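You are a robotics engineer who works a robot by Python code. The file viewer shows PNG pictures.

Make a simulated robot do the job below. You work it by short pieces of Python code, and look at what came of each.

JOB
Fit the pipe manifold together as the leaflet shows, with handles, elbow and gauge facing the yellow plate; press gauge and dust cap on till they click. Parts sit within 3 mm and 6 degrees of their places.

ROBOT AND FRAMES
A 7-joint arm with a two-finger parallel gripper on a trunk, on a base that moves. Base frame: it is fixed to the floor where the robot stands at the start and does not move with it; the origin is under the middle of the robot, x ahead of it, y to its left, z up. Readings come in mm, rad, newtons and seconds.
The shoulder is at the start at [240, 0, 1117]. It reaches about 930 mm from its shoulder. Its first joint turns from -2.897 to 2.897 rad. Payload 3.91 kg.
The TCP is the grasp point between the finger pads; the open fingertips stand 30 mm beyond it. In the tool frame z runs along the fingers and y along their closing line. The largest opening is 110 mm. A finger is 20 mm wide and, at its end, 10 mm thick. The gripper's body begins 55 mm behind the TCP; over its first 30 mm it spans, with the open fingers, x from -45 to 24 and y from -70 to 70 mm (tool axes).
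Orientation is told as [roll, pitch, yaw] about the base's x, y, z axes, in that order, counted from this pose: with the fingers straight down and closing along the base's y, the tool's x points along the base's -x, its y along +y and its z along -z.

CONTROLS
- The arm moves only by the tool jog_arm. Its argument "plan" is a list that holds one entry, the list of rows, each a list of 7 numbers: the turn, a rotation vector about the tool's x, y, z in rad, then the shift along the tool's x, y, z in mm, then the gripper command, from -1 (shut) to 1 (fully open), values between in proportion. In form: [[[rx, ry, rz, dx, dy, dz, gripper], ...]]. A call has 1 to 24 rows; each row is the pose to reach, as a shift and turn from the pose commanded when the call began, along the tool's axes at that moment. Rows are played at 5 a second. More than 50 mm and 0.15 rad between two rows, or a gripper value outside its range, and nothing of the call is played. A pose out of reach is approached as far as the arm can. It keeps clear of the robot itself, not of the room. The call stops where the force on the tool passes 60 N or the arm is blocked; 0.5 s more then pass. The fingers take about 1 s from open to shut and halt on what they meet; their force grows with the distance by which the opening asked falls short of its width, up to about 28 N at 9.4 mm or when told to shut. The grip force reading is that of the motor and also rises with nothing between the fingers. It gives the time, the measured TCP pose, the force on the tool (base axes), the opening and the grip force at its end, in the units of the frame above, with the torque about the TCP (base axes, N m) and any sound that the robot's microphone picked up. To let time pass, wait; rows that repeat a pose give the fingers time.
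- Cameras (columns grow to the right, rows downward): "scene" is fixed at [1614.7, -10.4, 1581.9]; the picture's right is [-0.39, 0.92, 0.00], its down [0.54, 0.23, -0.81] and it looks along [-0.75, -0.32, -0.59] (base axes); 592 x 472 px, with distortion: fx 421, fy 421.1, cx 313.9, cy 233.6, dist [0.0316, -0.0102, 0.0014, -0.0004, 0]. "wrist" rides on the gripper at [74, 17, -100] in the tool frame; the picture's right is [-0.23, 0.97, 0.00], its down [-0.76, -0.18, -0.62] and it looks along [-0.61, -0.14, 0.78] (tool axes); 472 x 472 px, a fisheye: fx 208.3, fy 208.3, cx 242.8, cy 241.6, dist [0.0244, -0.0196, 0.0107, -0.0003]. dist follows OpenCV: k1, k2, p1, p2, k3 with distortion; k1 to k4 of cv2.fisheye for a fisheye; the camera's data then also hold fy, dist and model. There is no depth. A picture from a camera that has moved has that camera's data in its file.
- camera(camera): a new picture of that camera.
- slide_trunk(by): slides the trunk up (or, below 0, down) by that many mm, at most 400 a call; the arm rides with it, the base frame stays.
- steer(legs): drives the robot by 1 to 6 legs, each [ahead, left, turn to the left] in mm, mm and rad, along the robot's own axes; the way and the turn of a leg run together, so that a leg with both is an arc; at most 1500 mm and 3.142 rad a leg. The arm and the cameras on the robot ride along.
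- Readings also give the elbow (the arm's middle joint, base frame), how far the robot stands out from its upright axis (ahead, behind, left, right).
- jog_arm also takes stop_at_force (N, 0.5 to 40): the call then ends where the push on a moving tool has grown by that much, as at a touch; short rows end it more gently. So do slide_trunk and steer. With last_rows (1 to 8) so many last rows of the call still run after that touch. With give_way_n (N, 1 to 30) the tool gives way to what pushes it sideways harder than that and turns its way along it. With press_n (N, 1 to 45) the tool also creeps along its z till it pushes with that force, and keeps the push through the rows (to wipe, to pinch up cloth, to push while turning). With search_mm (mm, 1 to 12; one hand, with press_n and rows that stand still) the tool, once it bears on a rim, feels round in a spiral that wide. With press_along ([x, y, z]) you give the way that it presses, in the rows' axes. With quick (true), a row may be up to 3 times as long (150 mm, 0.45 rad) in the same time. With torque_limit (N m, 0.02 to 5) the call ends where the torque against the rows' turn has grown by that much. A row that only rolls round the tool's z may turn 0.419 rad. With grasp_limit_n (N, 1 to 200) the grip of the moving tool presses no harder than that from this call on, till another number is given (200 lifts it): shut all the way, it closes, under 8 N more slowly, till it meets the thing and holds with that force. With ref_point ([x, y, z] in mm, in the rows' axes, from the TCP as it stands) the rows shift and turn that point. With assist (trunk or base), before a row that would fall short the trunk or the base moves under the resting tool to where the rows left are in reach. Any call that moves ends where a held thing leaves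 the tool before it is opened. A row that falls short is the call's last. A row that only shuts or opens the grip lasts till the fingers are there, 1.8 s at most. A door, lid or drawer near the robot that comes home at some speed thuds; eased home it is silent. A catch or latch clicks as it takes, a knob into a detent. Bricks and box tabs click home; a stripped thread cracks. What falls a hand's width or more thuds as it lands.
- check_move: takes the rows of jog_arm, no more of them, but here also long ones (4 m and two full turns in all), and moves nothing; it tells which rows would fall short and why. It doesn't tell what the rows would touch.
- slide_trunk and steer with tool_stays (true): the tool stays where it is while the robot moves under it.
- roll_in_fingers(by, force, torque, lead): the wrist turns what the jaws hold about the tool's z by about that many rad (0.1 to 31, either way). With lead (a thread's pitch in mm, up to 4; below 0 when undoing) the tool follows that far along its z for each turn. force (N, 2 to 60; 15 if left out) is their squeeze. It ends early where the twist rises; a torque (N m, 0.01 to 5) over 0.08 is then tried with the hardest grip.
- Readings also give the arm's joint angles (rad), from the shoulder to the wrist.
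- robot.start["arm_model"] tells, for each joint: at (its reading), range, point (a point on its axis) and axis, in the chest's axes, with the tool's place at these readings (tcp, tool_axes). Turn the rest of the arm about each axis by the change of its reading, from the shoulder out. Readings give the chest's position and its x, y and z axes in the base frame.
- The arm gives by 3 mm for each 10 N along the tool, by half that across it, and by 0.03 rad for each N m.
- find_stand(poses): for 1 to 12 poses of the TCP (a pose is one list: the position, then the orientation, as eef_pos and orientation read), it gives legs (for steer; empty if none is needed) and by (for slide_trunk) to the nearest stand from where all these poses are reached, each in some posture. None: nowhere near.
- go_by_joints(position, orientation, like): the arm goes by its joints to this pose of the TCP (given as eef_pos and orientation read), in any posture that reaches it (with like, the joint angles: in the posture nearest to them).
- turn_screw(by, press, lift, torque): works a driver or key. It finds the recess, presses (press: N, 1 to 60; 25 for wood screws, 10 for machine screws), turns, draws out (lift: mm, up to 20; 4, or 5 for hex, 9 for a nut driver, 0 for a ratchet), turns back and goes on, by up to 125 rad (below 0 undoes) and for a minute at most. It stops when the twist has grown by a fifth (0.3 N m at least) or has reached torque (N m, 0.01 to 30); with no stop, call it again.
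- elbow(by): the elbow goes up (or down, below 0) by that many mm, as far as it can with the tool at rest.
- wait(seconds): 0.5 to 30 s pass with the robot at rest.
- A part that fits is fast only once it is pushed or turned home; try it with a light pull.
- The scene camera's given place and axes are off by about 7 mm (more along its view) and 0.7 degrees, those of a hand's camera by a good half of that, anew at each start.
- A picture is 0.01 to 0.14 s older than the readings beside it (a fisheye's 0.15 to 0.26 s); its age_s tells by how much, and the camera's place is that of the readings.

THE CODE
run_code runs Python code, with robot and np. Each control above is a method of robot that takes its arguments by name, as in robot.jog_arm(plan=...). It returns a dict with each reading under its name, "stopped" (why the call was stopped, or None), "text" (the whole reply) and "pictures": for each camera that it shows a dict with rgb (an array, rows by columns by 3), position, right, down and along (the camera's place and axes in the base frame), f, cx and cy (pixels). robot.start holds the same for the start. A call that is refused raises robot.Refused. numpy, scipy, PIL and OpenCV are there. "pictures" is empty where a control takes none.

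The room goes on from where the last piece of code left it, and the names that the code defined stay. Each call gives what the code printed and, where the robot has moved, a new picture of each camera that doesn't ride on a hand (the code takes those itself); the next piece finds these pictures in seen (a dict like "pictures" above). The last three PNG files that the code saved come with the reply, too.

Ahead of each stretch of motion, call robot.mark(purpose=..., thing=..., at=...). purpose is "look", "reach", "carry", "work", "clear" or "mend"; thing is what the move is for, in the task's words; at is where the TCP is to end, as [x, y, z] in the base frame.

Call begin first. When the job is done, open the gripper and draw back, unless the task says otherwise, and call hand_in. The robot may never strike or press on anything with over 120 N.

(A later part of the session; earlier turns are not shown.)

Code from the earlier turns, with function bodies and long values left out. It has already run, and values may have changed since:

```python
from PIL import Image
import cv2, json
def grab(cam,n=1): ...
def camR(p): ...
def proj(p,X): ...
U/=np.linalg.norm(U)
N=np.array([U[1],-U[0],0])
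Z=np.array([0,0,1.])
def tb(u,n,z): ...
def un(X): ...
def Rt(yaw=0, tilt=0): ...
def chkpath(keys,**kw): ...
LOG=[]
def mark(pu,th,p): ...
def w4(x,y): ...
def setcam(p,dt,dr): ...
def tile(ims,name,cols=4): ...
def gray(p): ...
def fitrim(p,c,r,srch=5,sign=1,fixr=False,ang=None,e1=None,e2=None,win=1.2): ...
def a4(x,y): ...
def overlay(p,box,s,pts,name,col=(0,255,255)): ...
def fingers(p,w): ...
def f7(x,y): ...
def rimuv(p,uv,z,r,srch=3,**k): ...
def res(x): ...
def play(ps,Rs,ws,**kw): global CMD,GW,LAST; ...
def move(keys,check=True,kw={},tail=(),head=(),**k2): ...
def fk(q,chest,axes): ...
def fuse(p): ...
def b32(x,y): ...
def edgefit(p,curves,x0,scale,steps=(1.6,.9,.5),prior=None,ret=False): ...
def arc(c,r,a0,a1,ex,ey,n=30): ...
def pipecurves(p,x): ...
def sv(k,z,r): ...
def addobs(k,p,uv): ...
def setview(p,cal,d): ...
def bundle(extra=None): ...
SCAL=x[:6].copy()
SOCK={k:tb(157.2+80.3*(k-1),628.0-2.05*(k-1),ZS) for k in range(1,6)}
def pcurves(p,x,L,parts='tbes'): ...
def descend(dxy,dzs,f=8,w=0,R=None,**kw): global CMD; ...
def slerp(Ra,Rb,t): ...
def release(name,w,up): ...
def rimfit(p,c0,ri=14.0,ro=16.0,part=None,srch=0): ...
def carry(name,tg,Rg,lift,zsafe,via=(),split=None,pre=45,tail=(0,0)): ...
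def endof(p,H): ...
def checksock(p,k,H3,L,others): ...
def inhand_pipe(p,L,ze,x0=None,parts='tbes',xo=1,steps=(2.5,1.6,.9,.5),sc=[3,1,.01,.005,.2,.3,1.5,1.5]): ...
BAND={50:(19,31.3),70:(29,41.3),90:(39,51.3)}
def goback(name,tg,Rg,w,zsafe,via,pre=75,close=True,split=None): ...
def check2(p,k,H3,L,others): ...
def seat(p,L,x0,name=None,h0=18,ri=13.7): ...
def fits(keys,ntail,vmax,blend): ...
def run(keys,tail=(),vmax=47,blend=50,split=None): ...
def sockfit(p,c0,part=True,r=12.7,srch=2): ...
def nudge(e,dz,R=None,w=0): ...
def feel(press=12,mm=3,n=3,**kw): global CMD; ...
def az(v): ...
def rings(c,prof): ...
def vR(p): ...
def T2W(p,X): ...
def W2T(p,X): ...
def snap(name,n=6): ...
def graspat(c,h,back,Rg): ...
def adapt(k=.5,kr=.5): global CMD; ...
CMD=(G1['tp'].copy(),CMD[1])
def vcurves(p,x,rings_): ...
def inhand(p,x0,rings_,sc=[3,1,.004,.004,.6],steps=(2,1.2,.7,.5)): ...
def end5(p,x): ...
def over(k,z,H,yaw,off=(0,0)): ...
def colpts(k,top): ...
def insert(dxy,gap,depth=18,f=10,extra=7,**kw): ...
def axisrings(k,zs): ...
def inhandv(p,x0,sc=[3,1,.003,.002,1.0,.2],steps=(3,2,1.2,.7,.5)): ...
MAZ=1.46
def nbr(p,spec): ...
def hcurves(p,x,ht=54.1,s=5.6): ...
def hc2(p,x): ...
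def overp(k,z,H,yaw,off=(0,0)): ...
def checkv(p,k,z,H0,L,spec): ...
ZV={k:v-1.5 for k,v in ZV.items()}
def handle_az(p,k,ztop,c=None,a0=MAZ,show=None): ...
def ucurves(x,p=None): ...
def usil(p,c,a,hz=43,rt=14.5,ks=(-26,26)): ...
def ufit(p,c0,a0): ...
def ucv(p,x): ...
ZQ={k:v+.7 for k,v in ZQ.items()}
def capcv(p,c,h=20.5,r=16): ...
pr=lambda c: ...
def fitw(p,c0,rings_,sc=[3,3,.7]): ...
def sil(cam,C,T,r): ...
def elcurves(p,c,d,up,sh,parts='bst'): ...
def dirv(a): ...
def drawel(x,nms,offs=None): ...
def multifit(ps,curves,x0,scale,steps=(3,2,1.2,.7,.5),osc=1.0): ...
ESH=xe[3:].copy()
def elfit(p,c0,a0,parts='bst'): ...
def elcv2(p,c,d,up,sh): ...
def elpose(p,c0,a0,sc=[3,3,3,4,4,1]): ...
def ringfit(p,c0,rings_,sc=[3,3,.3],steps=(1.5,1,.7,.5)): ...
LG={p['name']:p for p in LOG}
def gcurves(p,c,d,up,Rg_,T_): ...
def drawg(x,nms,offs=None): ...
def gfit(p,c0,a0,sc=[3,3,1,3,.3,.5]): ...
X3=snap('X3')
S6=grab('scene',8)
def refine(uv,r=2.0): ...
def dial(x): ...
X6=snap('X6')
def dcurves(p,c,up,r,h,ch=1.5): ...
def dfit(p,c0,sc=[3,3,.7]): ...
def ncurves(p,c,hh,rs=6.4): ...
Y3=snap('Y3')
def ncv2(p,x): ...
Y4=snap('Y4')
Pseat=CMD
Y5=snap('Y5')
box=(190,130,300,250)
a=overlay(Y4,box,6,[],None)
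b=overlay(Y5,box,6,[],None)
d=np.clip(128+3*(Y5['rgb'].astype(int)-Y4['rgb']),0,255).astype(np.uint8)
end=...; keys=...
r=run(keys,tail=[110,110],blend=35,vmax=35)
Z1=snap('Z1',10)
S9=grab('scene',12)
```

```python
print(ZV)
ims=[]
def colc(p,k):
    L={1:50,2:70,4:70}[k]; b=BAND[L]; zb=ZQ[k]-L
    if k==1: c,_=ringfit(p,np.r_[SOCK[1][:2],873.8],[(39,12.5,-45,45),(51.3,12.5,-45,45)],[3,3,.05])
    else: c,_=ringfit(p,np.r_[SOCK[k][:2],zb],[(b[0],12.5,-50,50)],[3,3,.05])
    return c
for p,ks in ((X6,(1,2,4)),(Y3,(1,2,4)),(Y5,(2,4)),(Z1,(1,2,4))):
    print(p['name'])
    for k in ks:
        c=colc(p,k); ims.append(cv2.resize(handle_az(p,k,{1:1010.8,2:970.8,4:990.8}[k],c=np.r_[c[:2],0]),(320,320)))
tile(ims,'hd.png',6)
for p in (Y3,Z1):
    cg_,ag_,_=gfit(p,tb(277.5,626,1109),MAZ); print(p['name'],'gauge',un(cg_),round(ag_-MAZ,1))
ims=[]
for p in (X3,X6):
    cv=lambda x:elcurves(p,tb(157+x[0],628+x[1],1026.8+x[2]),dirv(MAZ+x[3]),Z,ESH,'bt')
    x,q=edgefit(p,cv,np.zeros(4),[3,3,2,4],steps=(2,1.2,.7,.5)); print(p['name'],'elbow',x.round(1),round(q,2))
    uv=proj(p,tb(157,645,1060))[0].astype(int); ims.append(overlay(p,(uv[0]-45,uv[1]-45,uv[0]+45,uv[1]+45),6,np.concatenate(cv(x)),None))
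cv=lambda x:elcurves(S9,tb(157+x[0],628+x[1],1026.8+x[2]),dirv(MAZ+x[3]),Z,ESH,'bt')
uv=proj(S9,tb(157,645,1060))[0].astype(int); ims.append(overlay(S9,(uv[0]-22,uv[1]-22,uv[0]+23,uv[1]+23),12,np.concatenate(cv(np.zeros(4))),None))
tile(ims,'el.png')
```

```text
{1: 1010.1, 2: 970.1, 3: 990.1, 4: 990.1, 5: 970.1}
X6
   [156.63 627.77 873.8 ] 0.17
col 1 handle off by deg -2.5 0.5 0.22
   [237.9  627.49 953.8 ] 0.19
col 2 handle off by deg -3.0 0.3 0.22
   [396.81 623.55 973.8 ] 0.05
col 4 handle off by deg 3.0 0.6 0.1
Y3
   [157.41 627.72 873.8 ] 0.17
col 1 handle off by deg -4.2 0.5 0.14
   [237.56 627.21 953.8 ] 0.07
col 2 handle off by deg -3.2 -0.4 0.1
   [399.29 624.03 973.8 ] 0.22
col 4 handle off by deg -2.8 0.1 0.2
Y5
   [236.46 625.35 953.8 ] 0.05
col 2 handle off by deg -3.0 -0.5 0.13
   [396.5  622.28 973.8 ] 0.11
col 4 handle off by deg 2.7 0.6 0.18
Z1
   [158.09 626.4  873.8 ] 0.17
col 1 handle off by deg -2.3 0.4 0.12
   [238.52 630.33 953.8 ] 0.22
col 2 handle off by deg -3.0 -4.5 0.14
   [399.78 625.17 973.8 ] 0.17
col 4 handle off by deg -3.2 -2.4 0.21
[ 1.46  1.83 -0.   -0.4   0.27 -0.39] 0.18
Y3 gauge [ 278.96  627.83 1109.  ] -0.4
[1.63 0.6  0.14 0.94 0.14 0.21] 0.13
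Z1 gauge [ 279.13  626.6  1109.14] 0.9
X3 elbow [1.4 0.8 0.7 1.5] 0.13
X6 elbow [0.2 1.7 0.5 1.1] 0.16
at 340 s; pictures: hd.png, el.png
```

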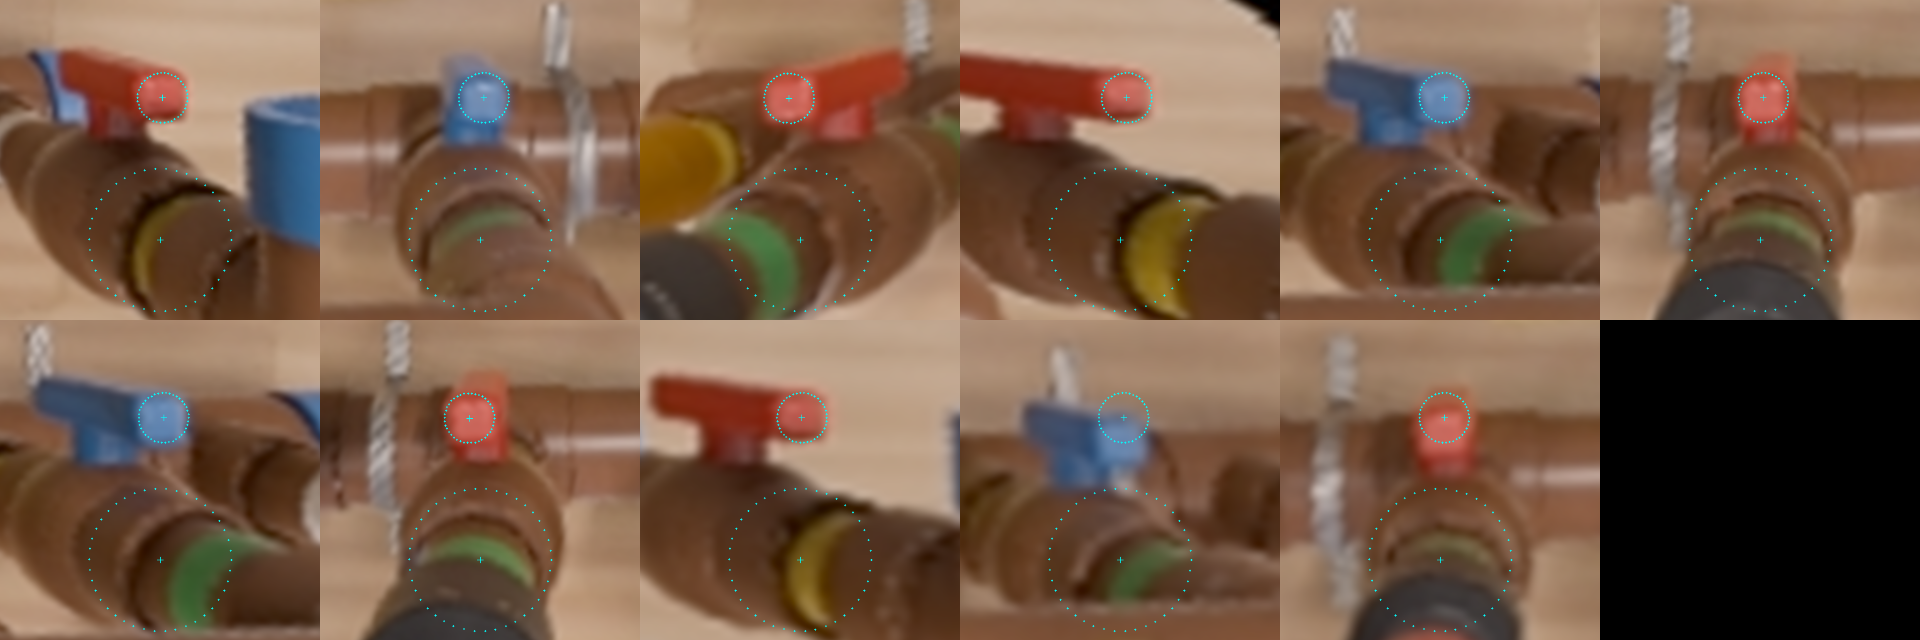

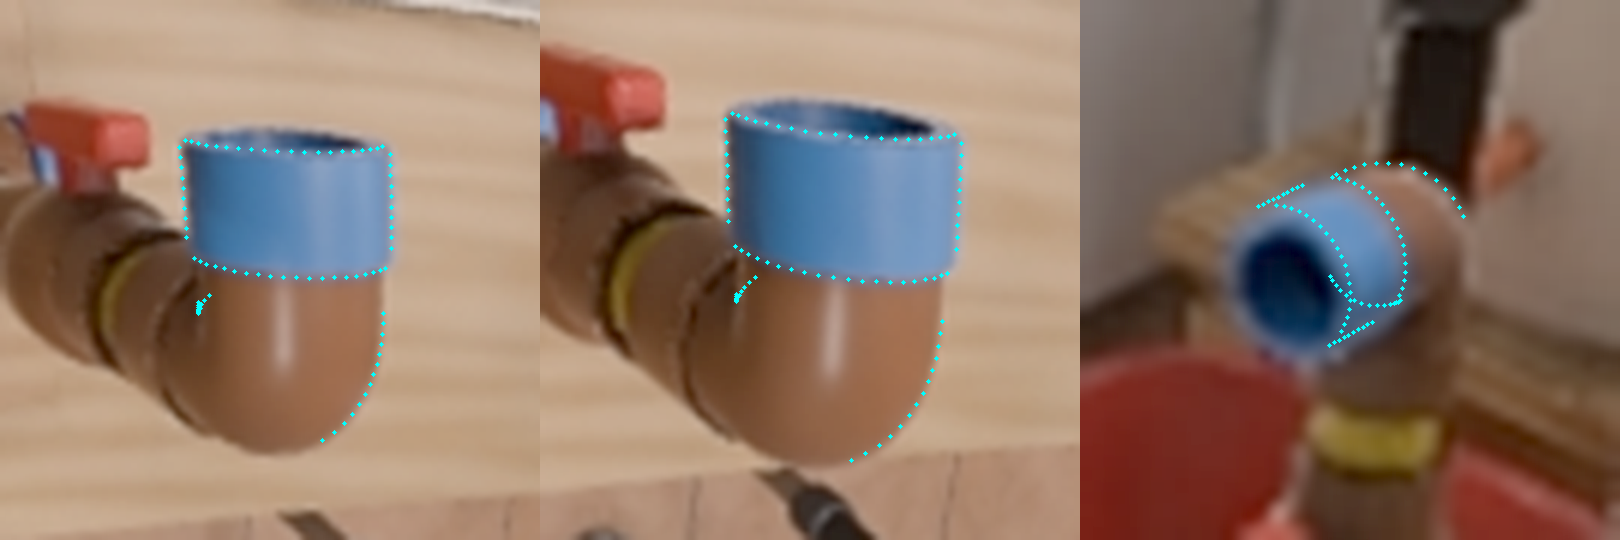

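```python
Sx=grab('scene',30)
src=np.float32([(848,455),(1207,675),(1027,985),(737,708)])/2.5-.3
M=cv2.getPerspectiveTransform(src,np.float32([(0,0),(1800,0),(1800,1300),(0,1300)]))
a=cv2.warpPerspective(Sx['avg'],M,(1800,1300),flags=cv2.INTER_CUBIC)
a=np.clip((a-20)*1.4,0,255).astype(np.uint8); Image.fromarray(a).save('lf.png')
s0=robot.start['pictures']['scene']['rgb']
tile([cv2.resize(s0,None,fx=1.65,fy=1.65,interpolation=cv2.INTER_CUBIC),cv2.resize(Sx['rgb'],None,fx=1.65,fy=1.65,interpolation=cv2.INTER_CUBIC)],'cmp.png')
```

```text
at 340 s; pictures: lf.png, cmp.png
```

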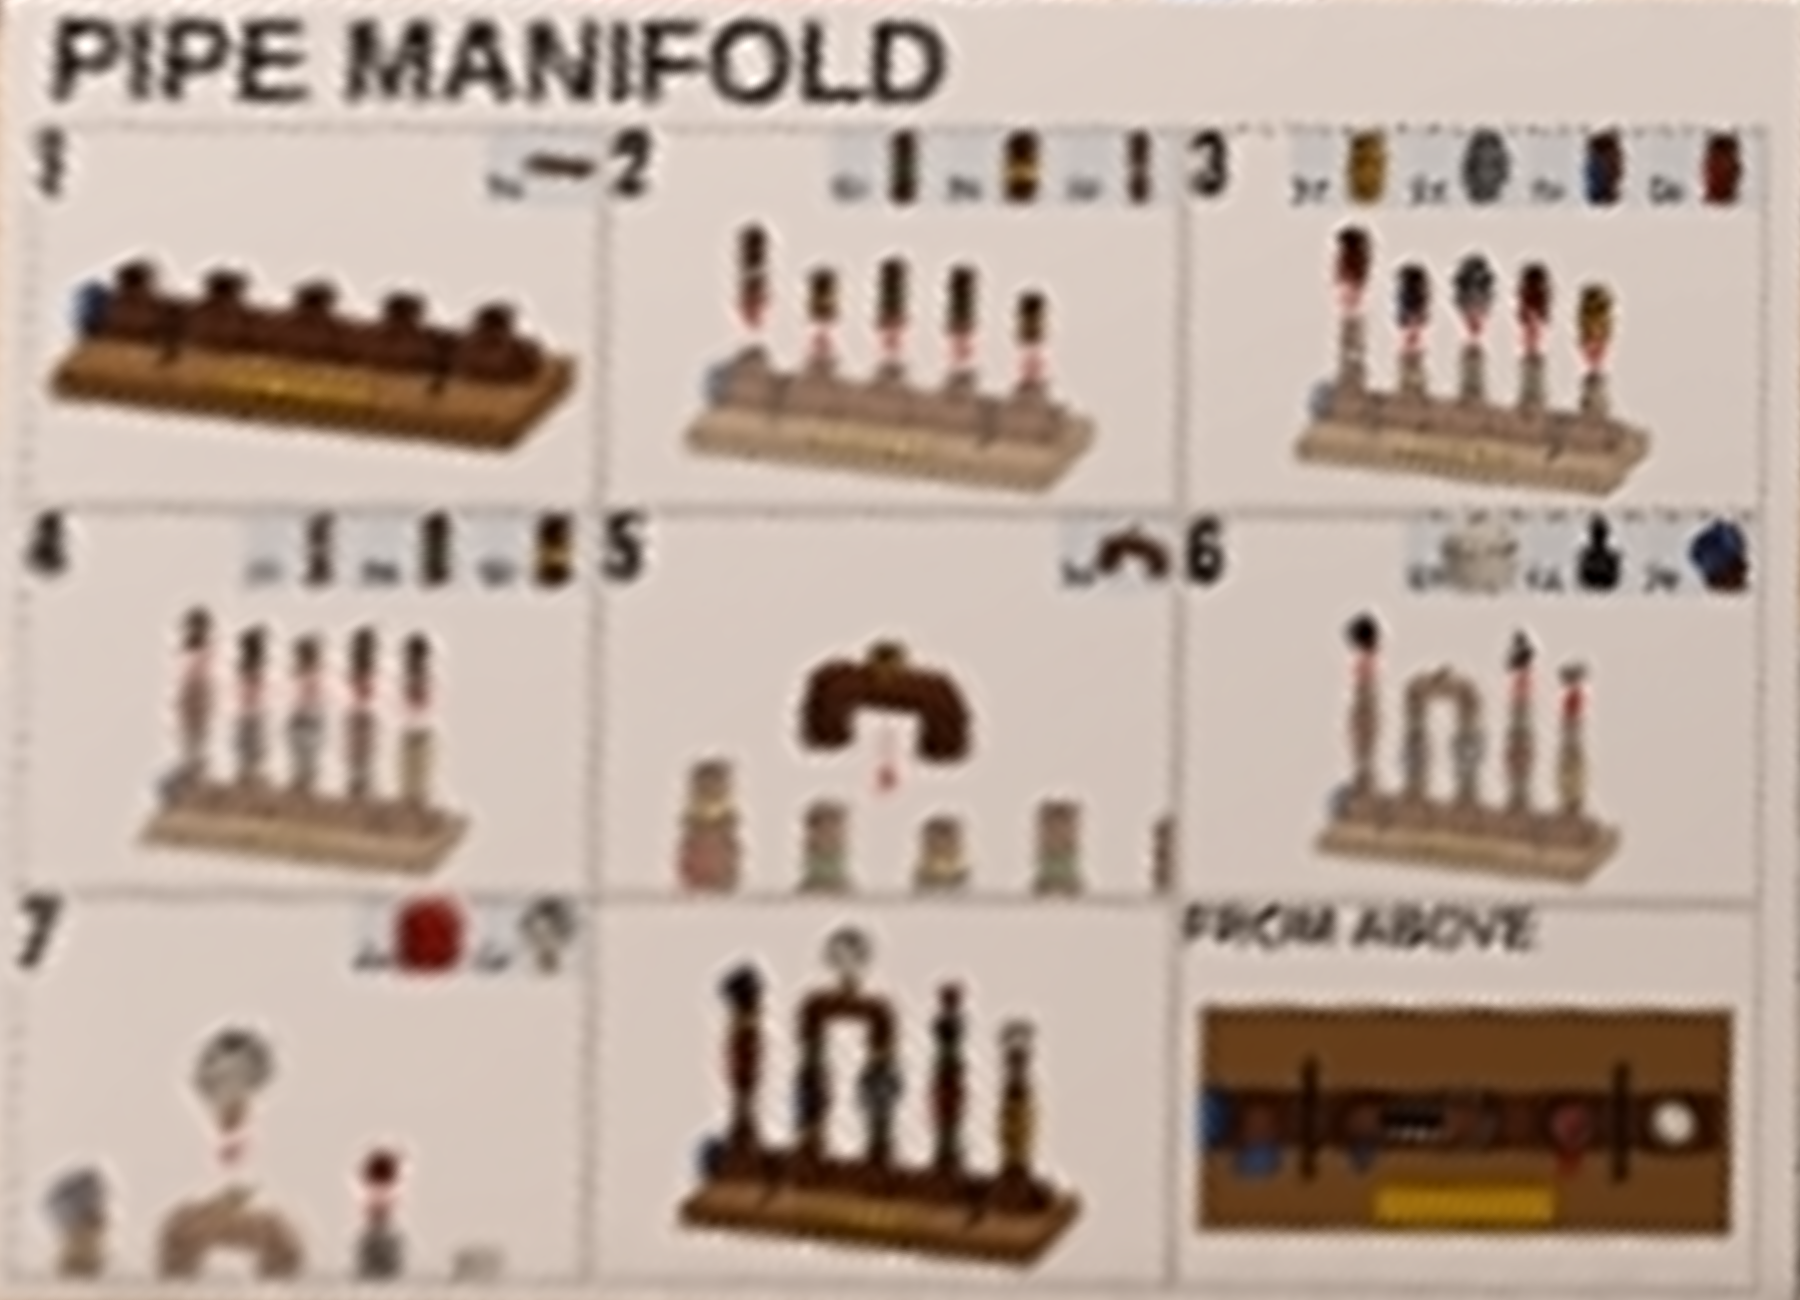

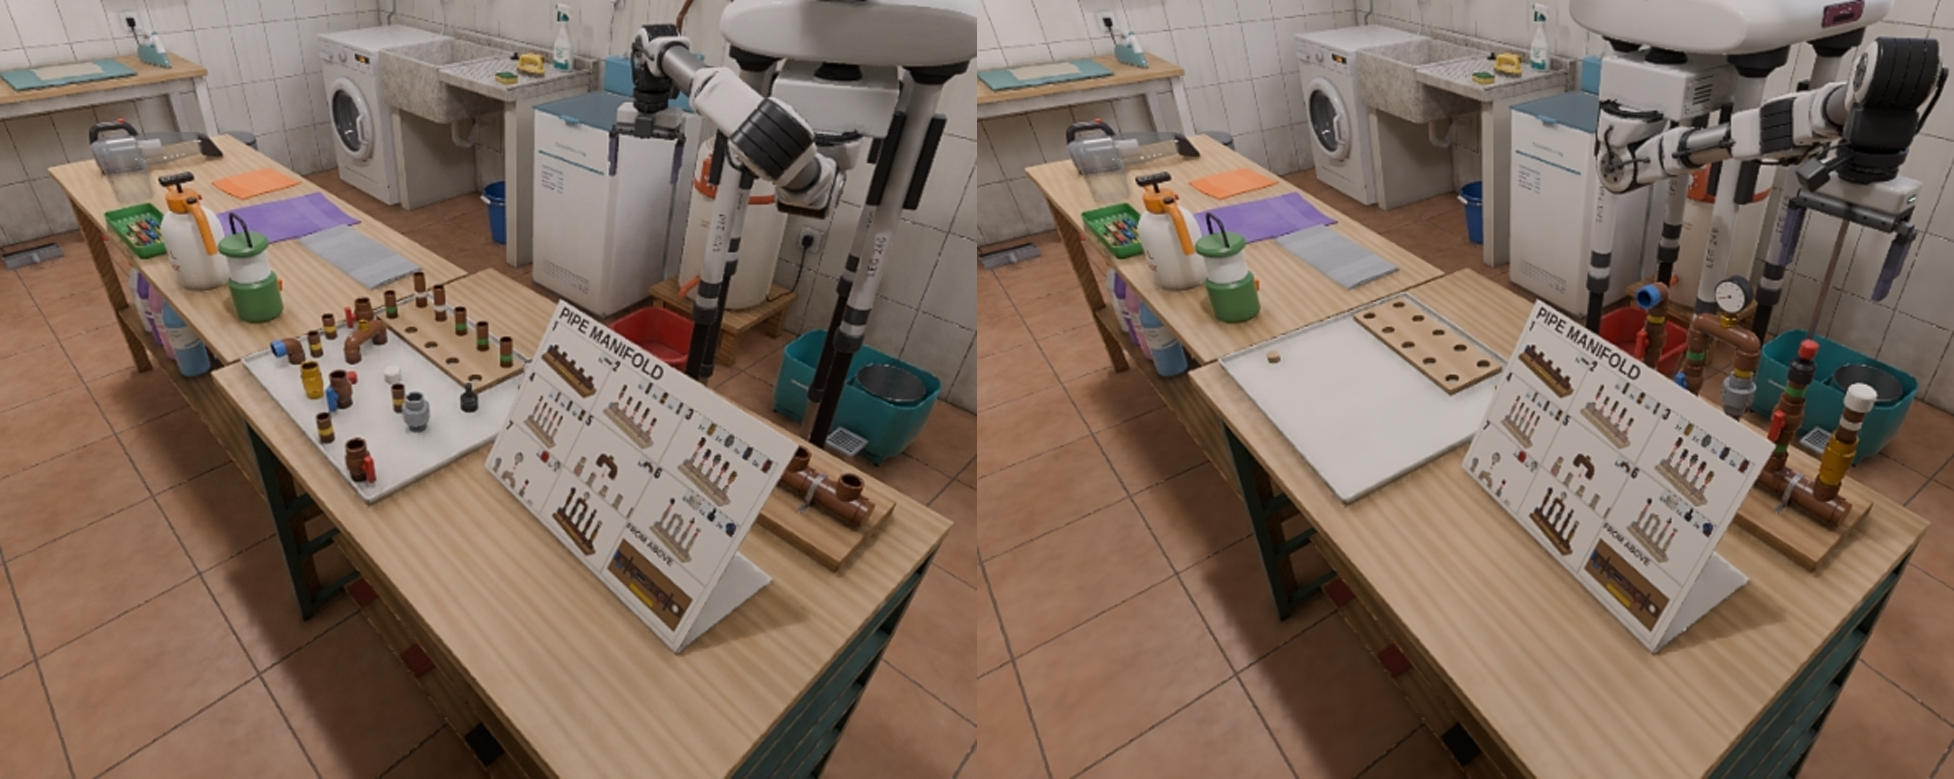

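```python
def valvecv(p,k,x):
    c=np.r_[SOCK[k][:2],ZV[k]+.7]+tb(x[0],x[1],x[2]); d=dirv(MAZ+x[3]); t=np.cross(Z,d)
    rb,hb1,D,hh,w=x[4:9]
    cam=p['position']; v=cam-c; a0=np.degrees(np.arctan2(v@U,v@N))
    out=sil(cam,c-Z*np.linspace(22,42,8)[:,None],np.tile(Z,(8,1)),rb)
    out+=sil(cam,c-Z*np.linspace(2,12,6)[:,None],np.tile(Z,(6,1)),16)
    hc=c-Z*hh+d*D
    out+=[np.array([hc+sg*w*t+d*k for k in np.linspace(-3.5,3.5,10)]) for sg in (-1,1)]+[np.array([hc+sg*w*d+t*k for k in np.linspace(-3.5,3.5,10)]) for sg in (-1,1)]
    out+=[np.array([hc+w*d-Z*k+t*w*(-np.sign(v@t))*0.0+t*w*np.sign((cam-hc)@t)*(1) for k in np.linspace(5,35,10)])] if abs((cam-hc)@t)>60 else []
    return out
RES={}
for k,nms in {1:['X3','X4','X6','Y3','T3','Z1'],2:['X3','X4','X6','V3','V4','Y3','Z1'],4:['T3','T4','Y3','Y4','X3','X6','Z1']}.items():
    LG={p['name']:p for p in LOG}; ps=[LG[n_] for n_ in nms]
    x,offs,q=multifit(ps,lambda x,p:valvecv(p,k,x),np.array([0,.5,0,0,18.5,0,32.3,11.5,5.6]),[2,2,.3,6,1.5,1,1,1,.5],steps=(1.5,1,.7,.5),osc=1.)
    print(k,x.round(2),round(q,2),offs.round(1).tolist()); ims=[]
    for i,p in enumerate(ps[:6]):
        cc=np.r_[SOCK[k][:2],ZV[k]-22]+N*12; uv=proj(p,cc)[0].astype(int); hw=int(208*38/np.linalg.norm(p['position']-cc))+2
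        ims.append(overlay(p,(uv[0]-hw,uv[1]-hw,uv[0]+hw,uv[1]+hw),480/2/hw,np.concatenate(valvecv(p,k,x))+offs[i],None))
    tile(ims,'vv%d.png'%k,3)
```

```text
1 [-0.93 -0.8  -0.02 -0.82 19.5   0.   32.55 11.71  5.73] 0.13 [[0.0, 0.9, -0.3], [-0.2, 0.7, 0.1], [0.2, -0.7, 0.3], [-0.0, -0.8, 0.3], [0.3, -1.1, 0.0], [-0.8, 0.9, -0.5]]
2 [ 0.56 -1.12  0.04 -1.95 19.41  0.   33.46 11.1   5.23] 0.17 [[0.1, -0.3, -0.0], [0.9, -0.1, -0.4], [-1.1, -0.7, -0.3], [0.5, 1.2, 0.0], [-0.2, 0.6, 0.9], [0.1, -1.1, 0.1], [-0.5, 0.7, 0.1]]
4 [-2.22  1.01  0.09  3.89 18.08 -0.   32.4  10.52  5.12] 0.16 [[-0.2, -0.1, 0.1], [-0.5, -0.9, 0.1], [0.5, -0.1, -0.3], [-0.0, 0.2, 0.1], [-0.1, 0.3, 0.7], [0.4, -0.6, 0.2], [-0.3, 0.7, 0.0]]
at 340 s; pictures: vv1.png, vv2.png, vv4.png
```

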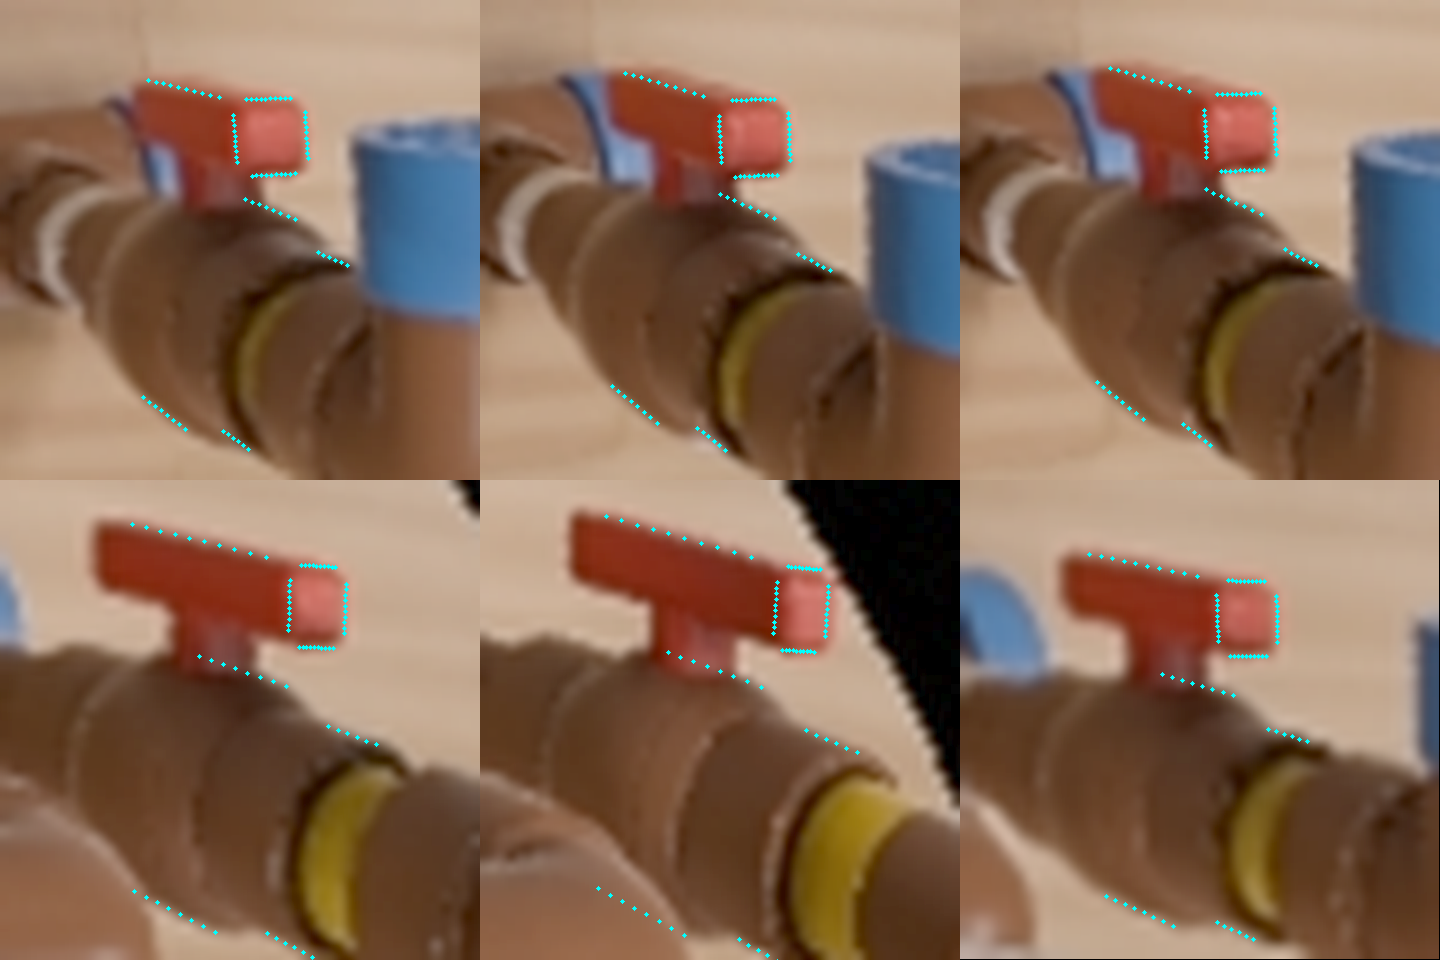

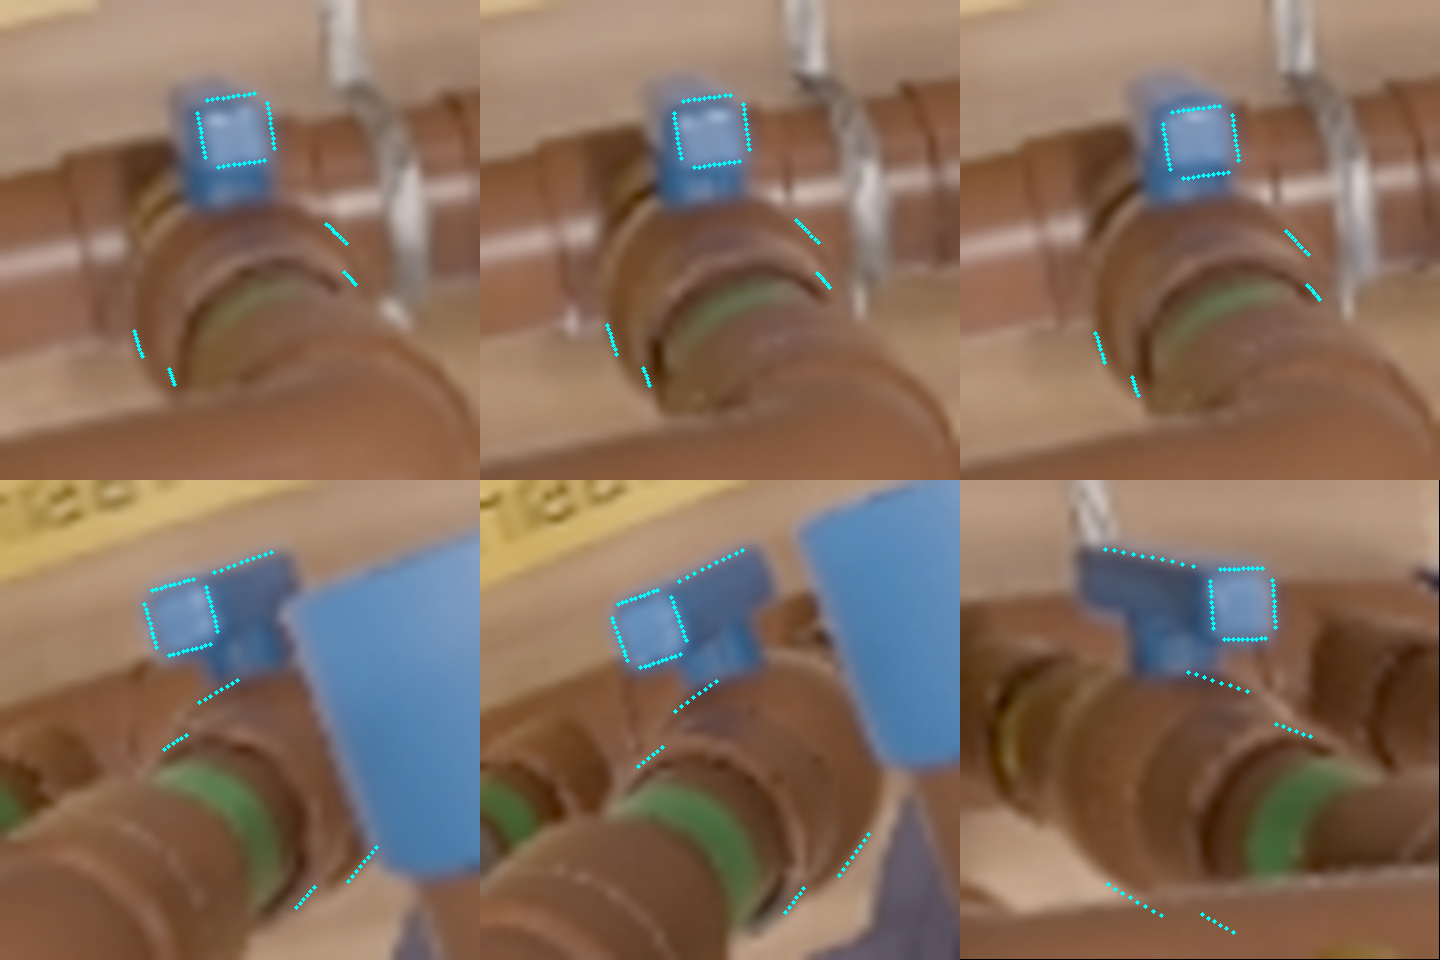

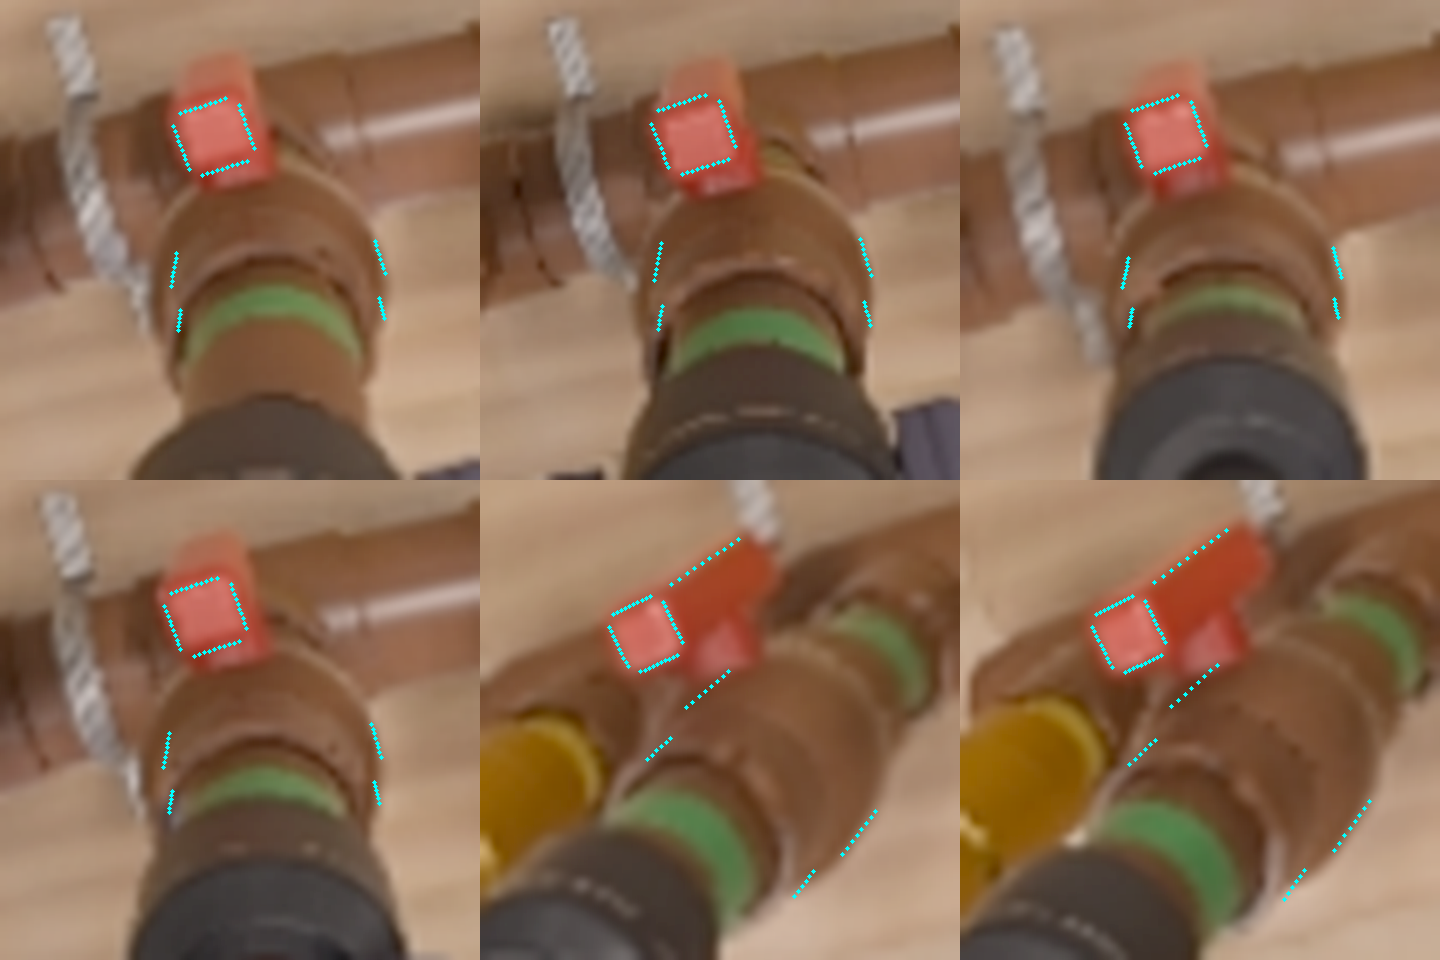

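```python
k=4; nms=['T3','T4','Y3','Y4','Y5','X3','X6','Z1']; ps=[LG[n_] for n_ in nms]
x,offs,q=multifit(ps,lambda x,p:valvecv(p,k,x),np.array([-.6,.8,0,1,19.6,0,32.4,11.3,5.4]),[2,2,.3,6,.1,1,1,1,.5],steps=(1,.7,.5),osc=1.)
print(k,x.round(2),round(q,2)); ims=[]
for i,p in enumerate(ps):
    cc=np.r_[SOCK[k][:2],ZV[k]-22]+N*12; uv=proj(p,cc)[0].astype(int); hw=int(208*38/np.linalg.norm(p['position']-cc))+2
    ims.append(overlay(p,(uv[0]-hw,uv[1]-hw,uv[0]+hw,uv[1]+hw),480/2/hw,np.concatenate(valvecv(p,k,x))+offs[i],None))
tile(ims,'vv4.png',4)
# seating: scene picture before the pull checks (S6) against now
d=np.clip(128+3*(S9['avg']-S6['avg']),0,255).astype(np.uint8)
box=(390,160,560,330)
tile([overlay(S6,box,5.5,[],None),np.array(Image.fromarray(d).crop(box).resize((935,935),Image.LANCZOS))],'df.png')
```

```text
4 [-1.03  0.35 -0.02  2.05 19.42  0.   32.65 11.48  5.25] 0.18
at 340 s; pictures: vv4.png, df.png
```

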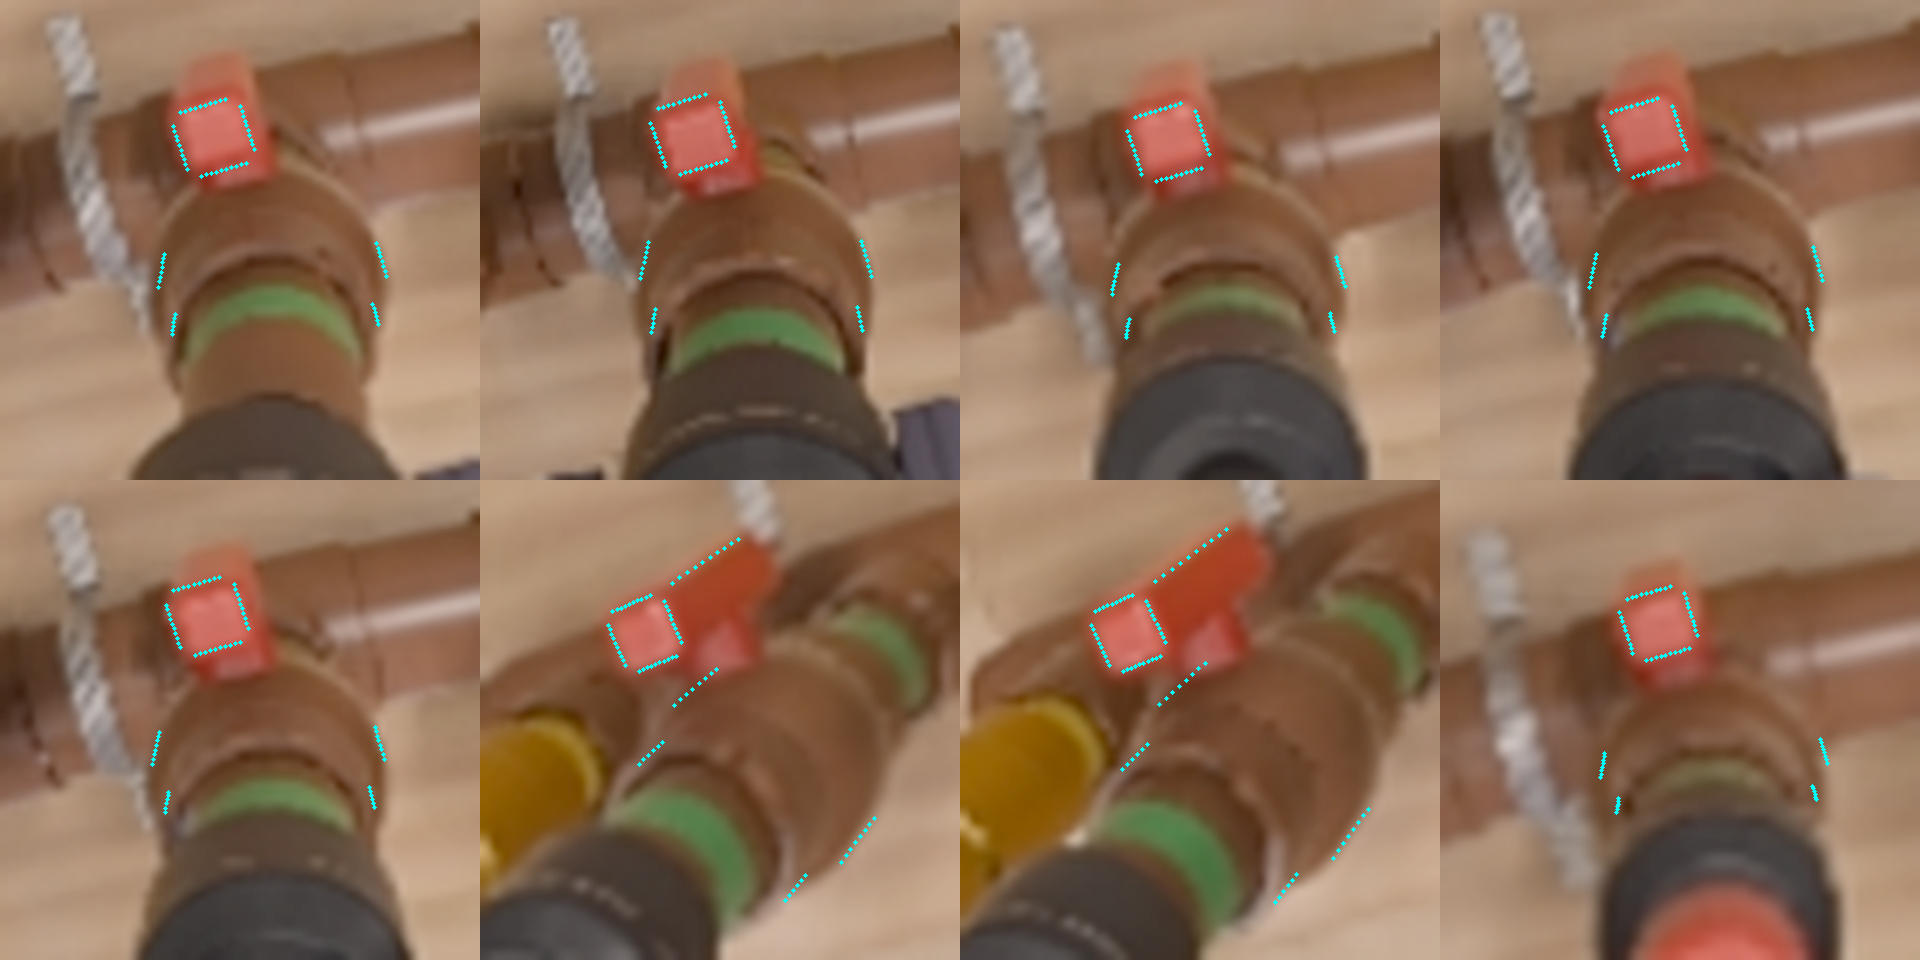

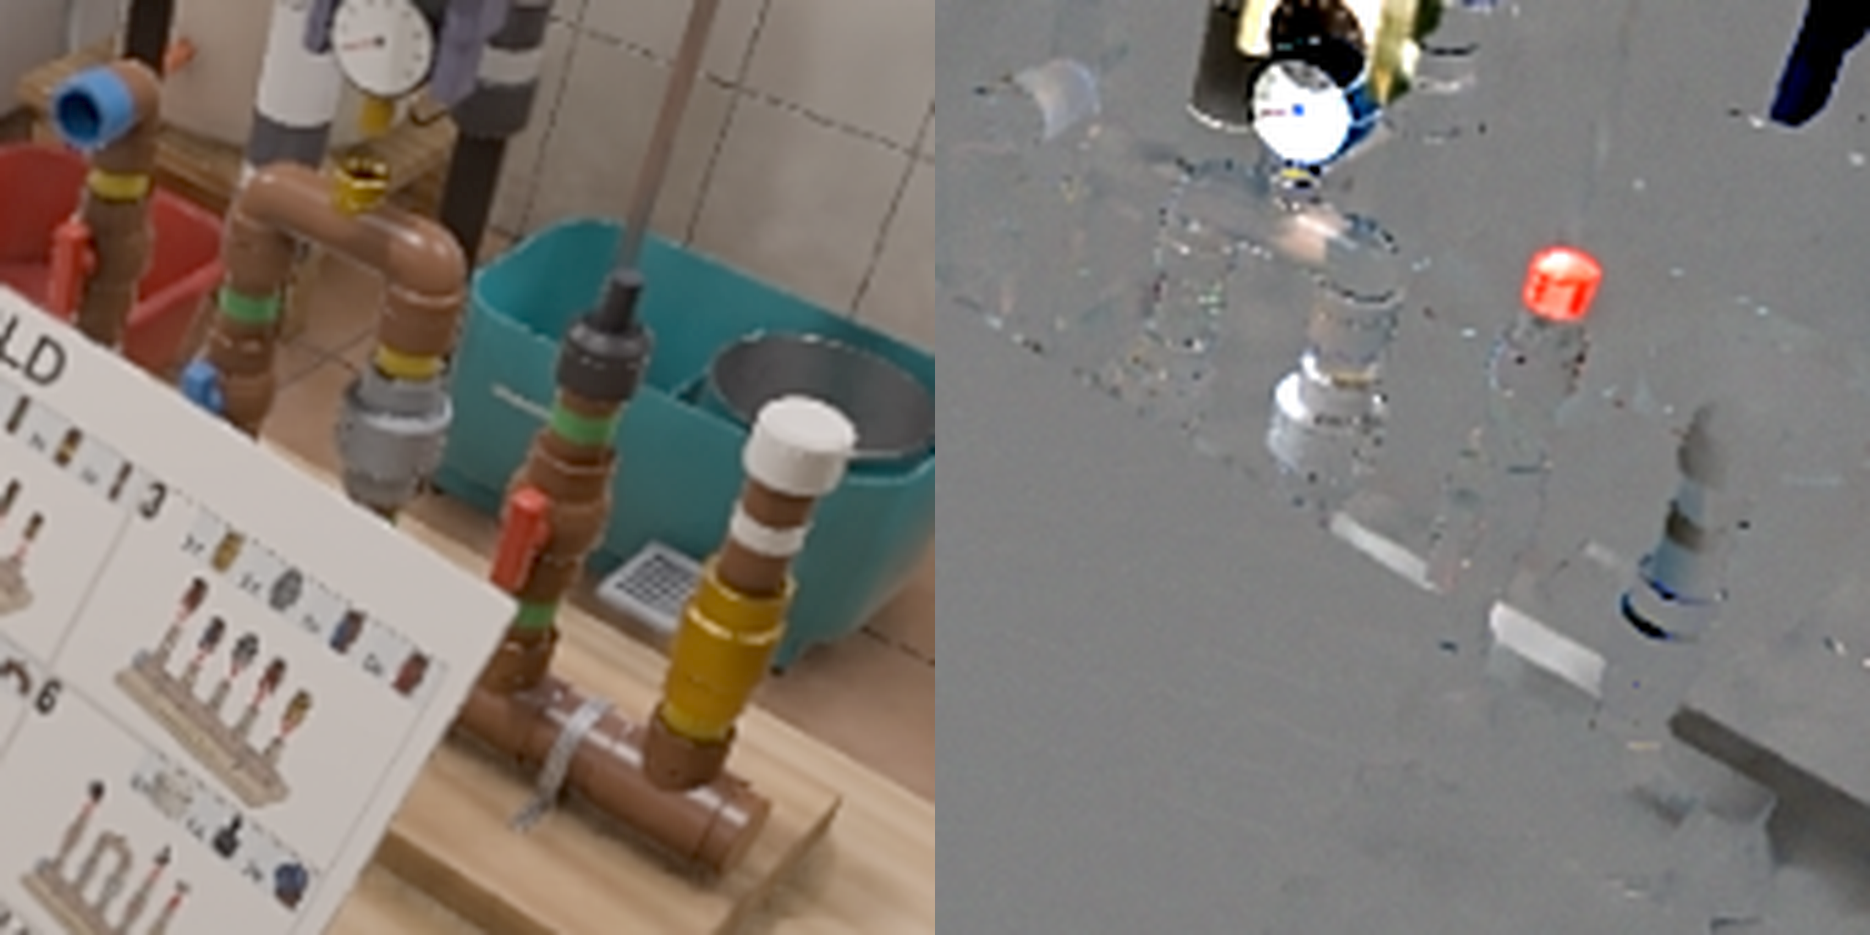

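Request:
hand_in()

```text
Handed in.
```

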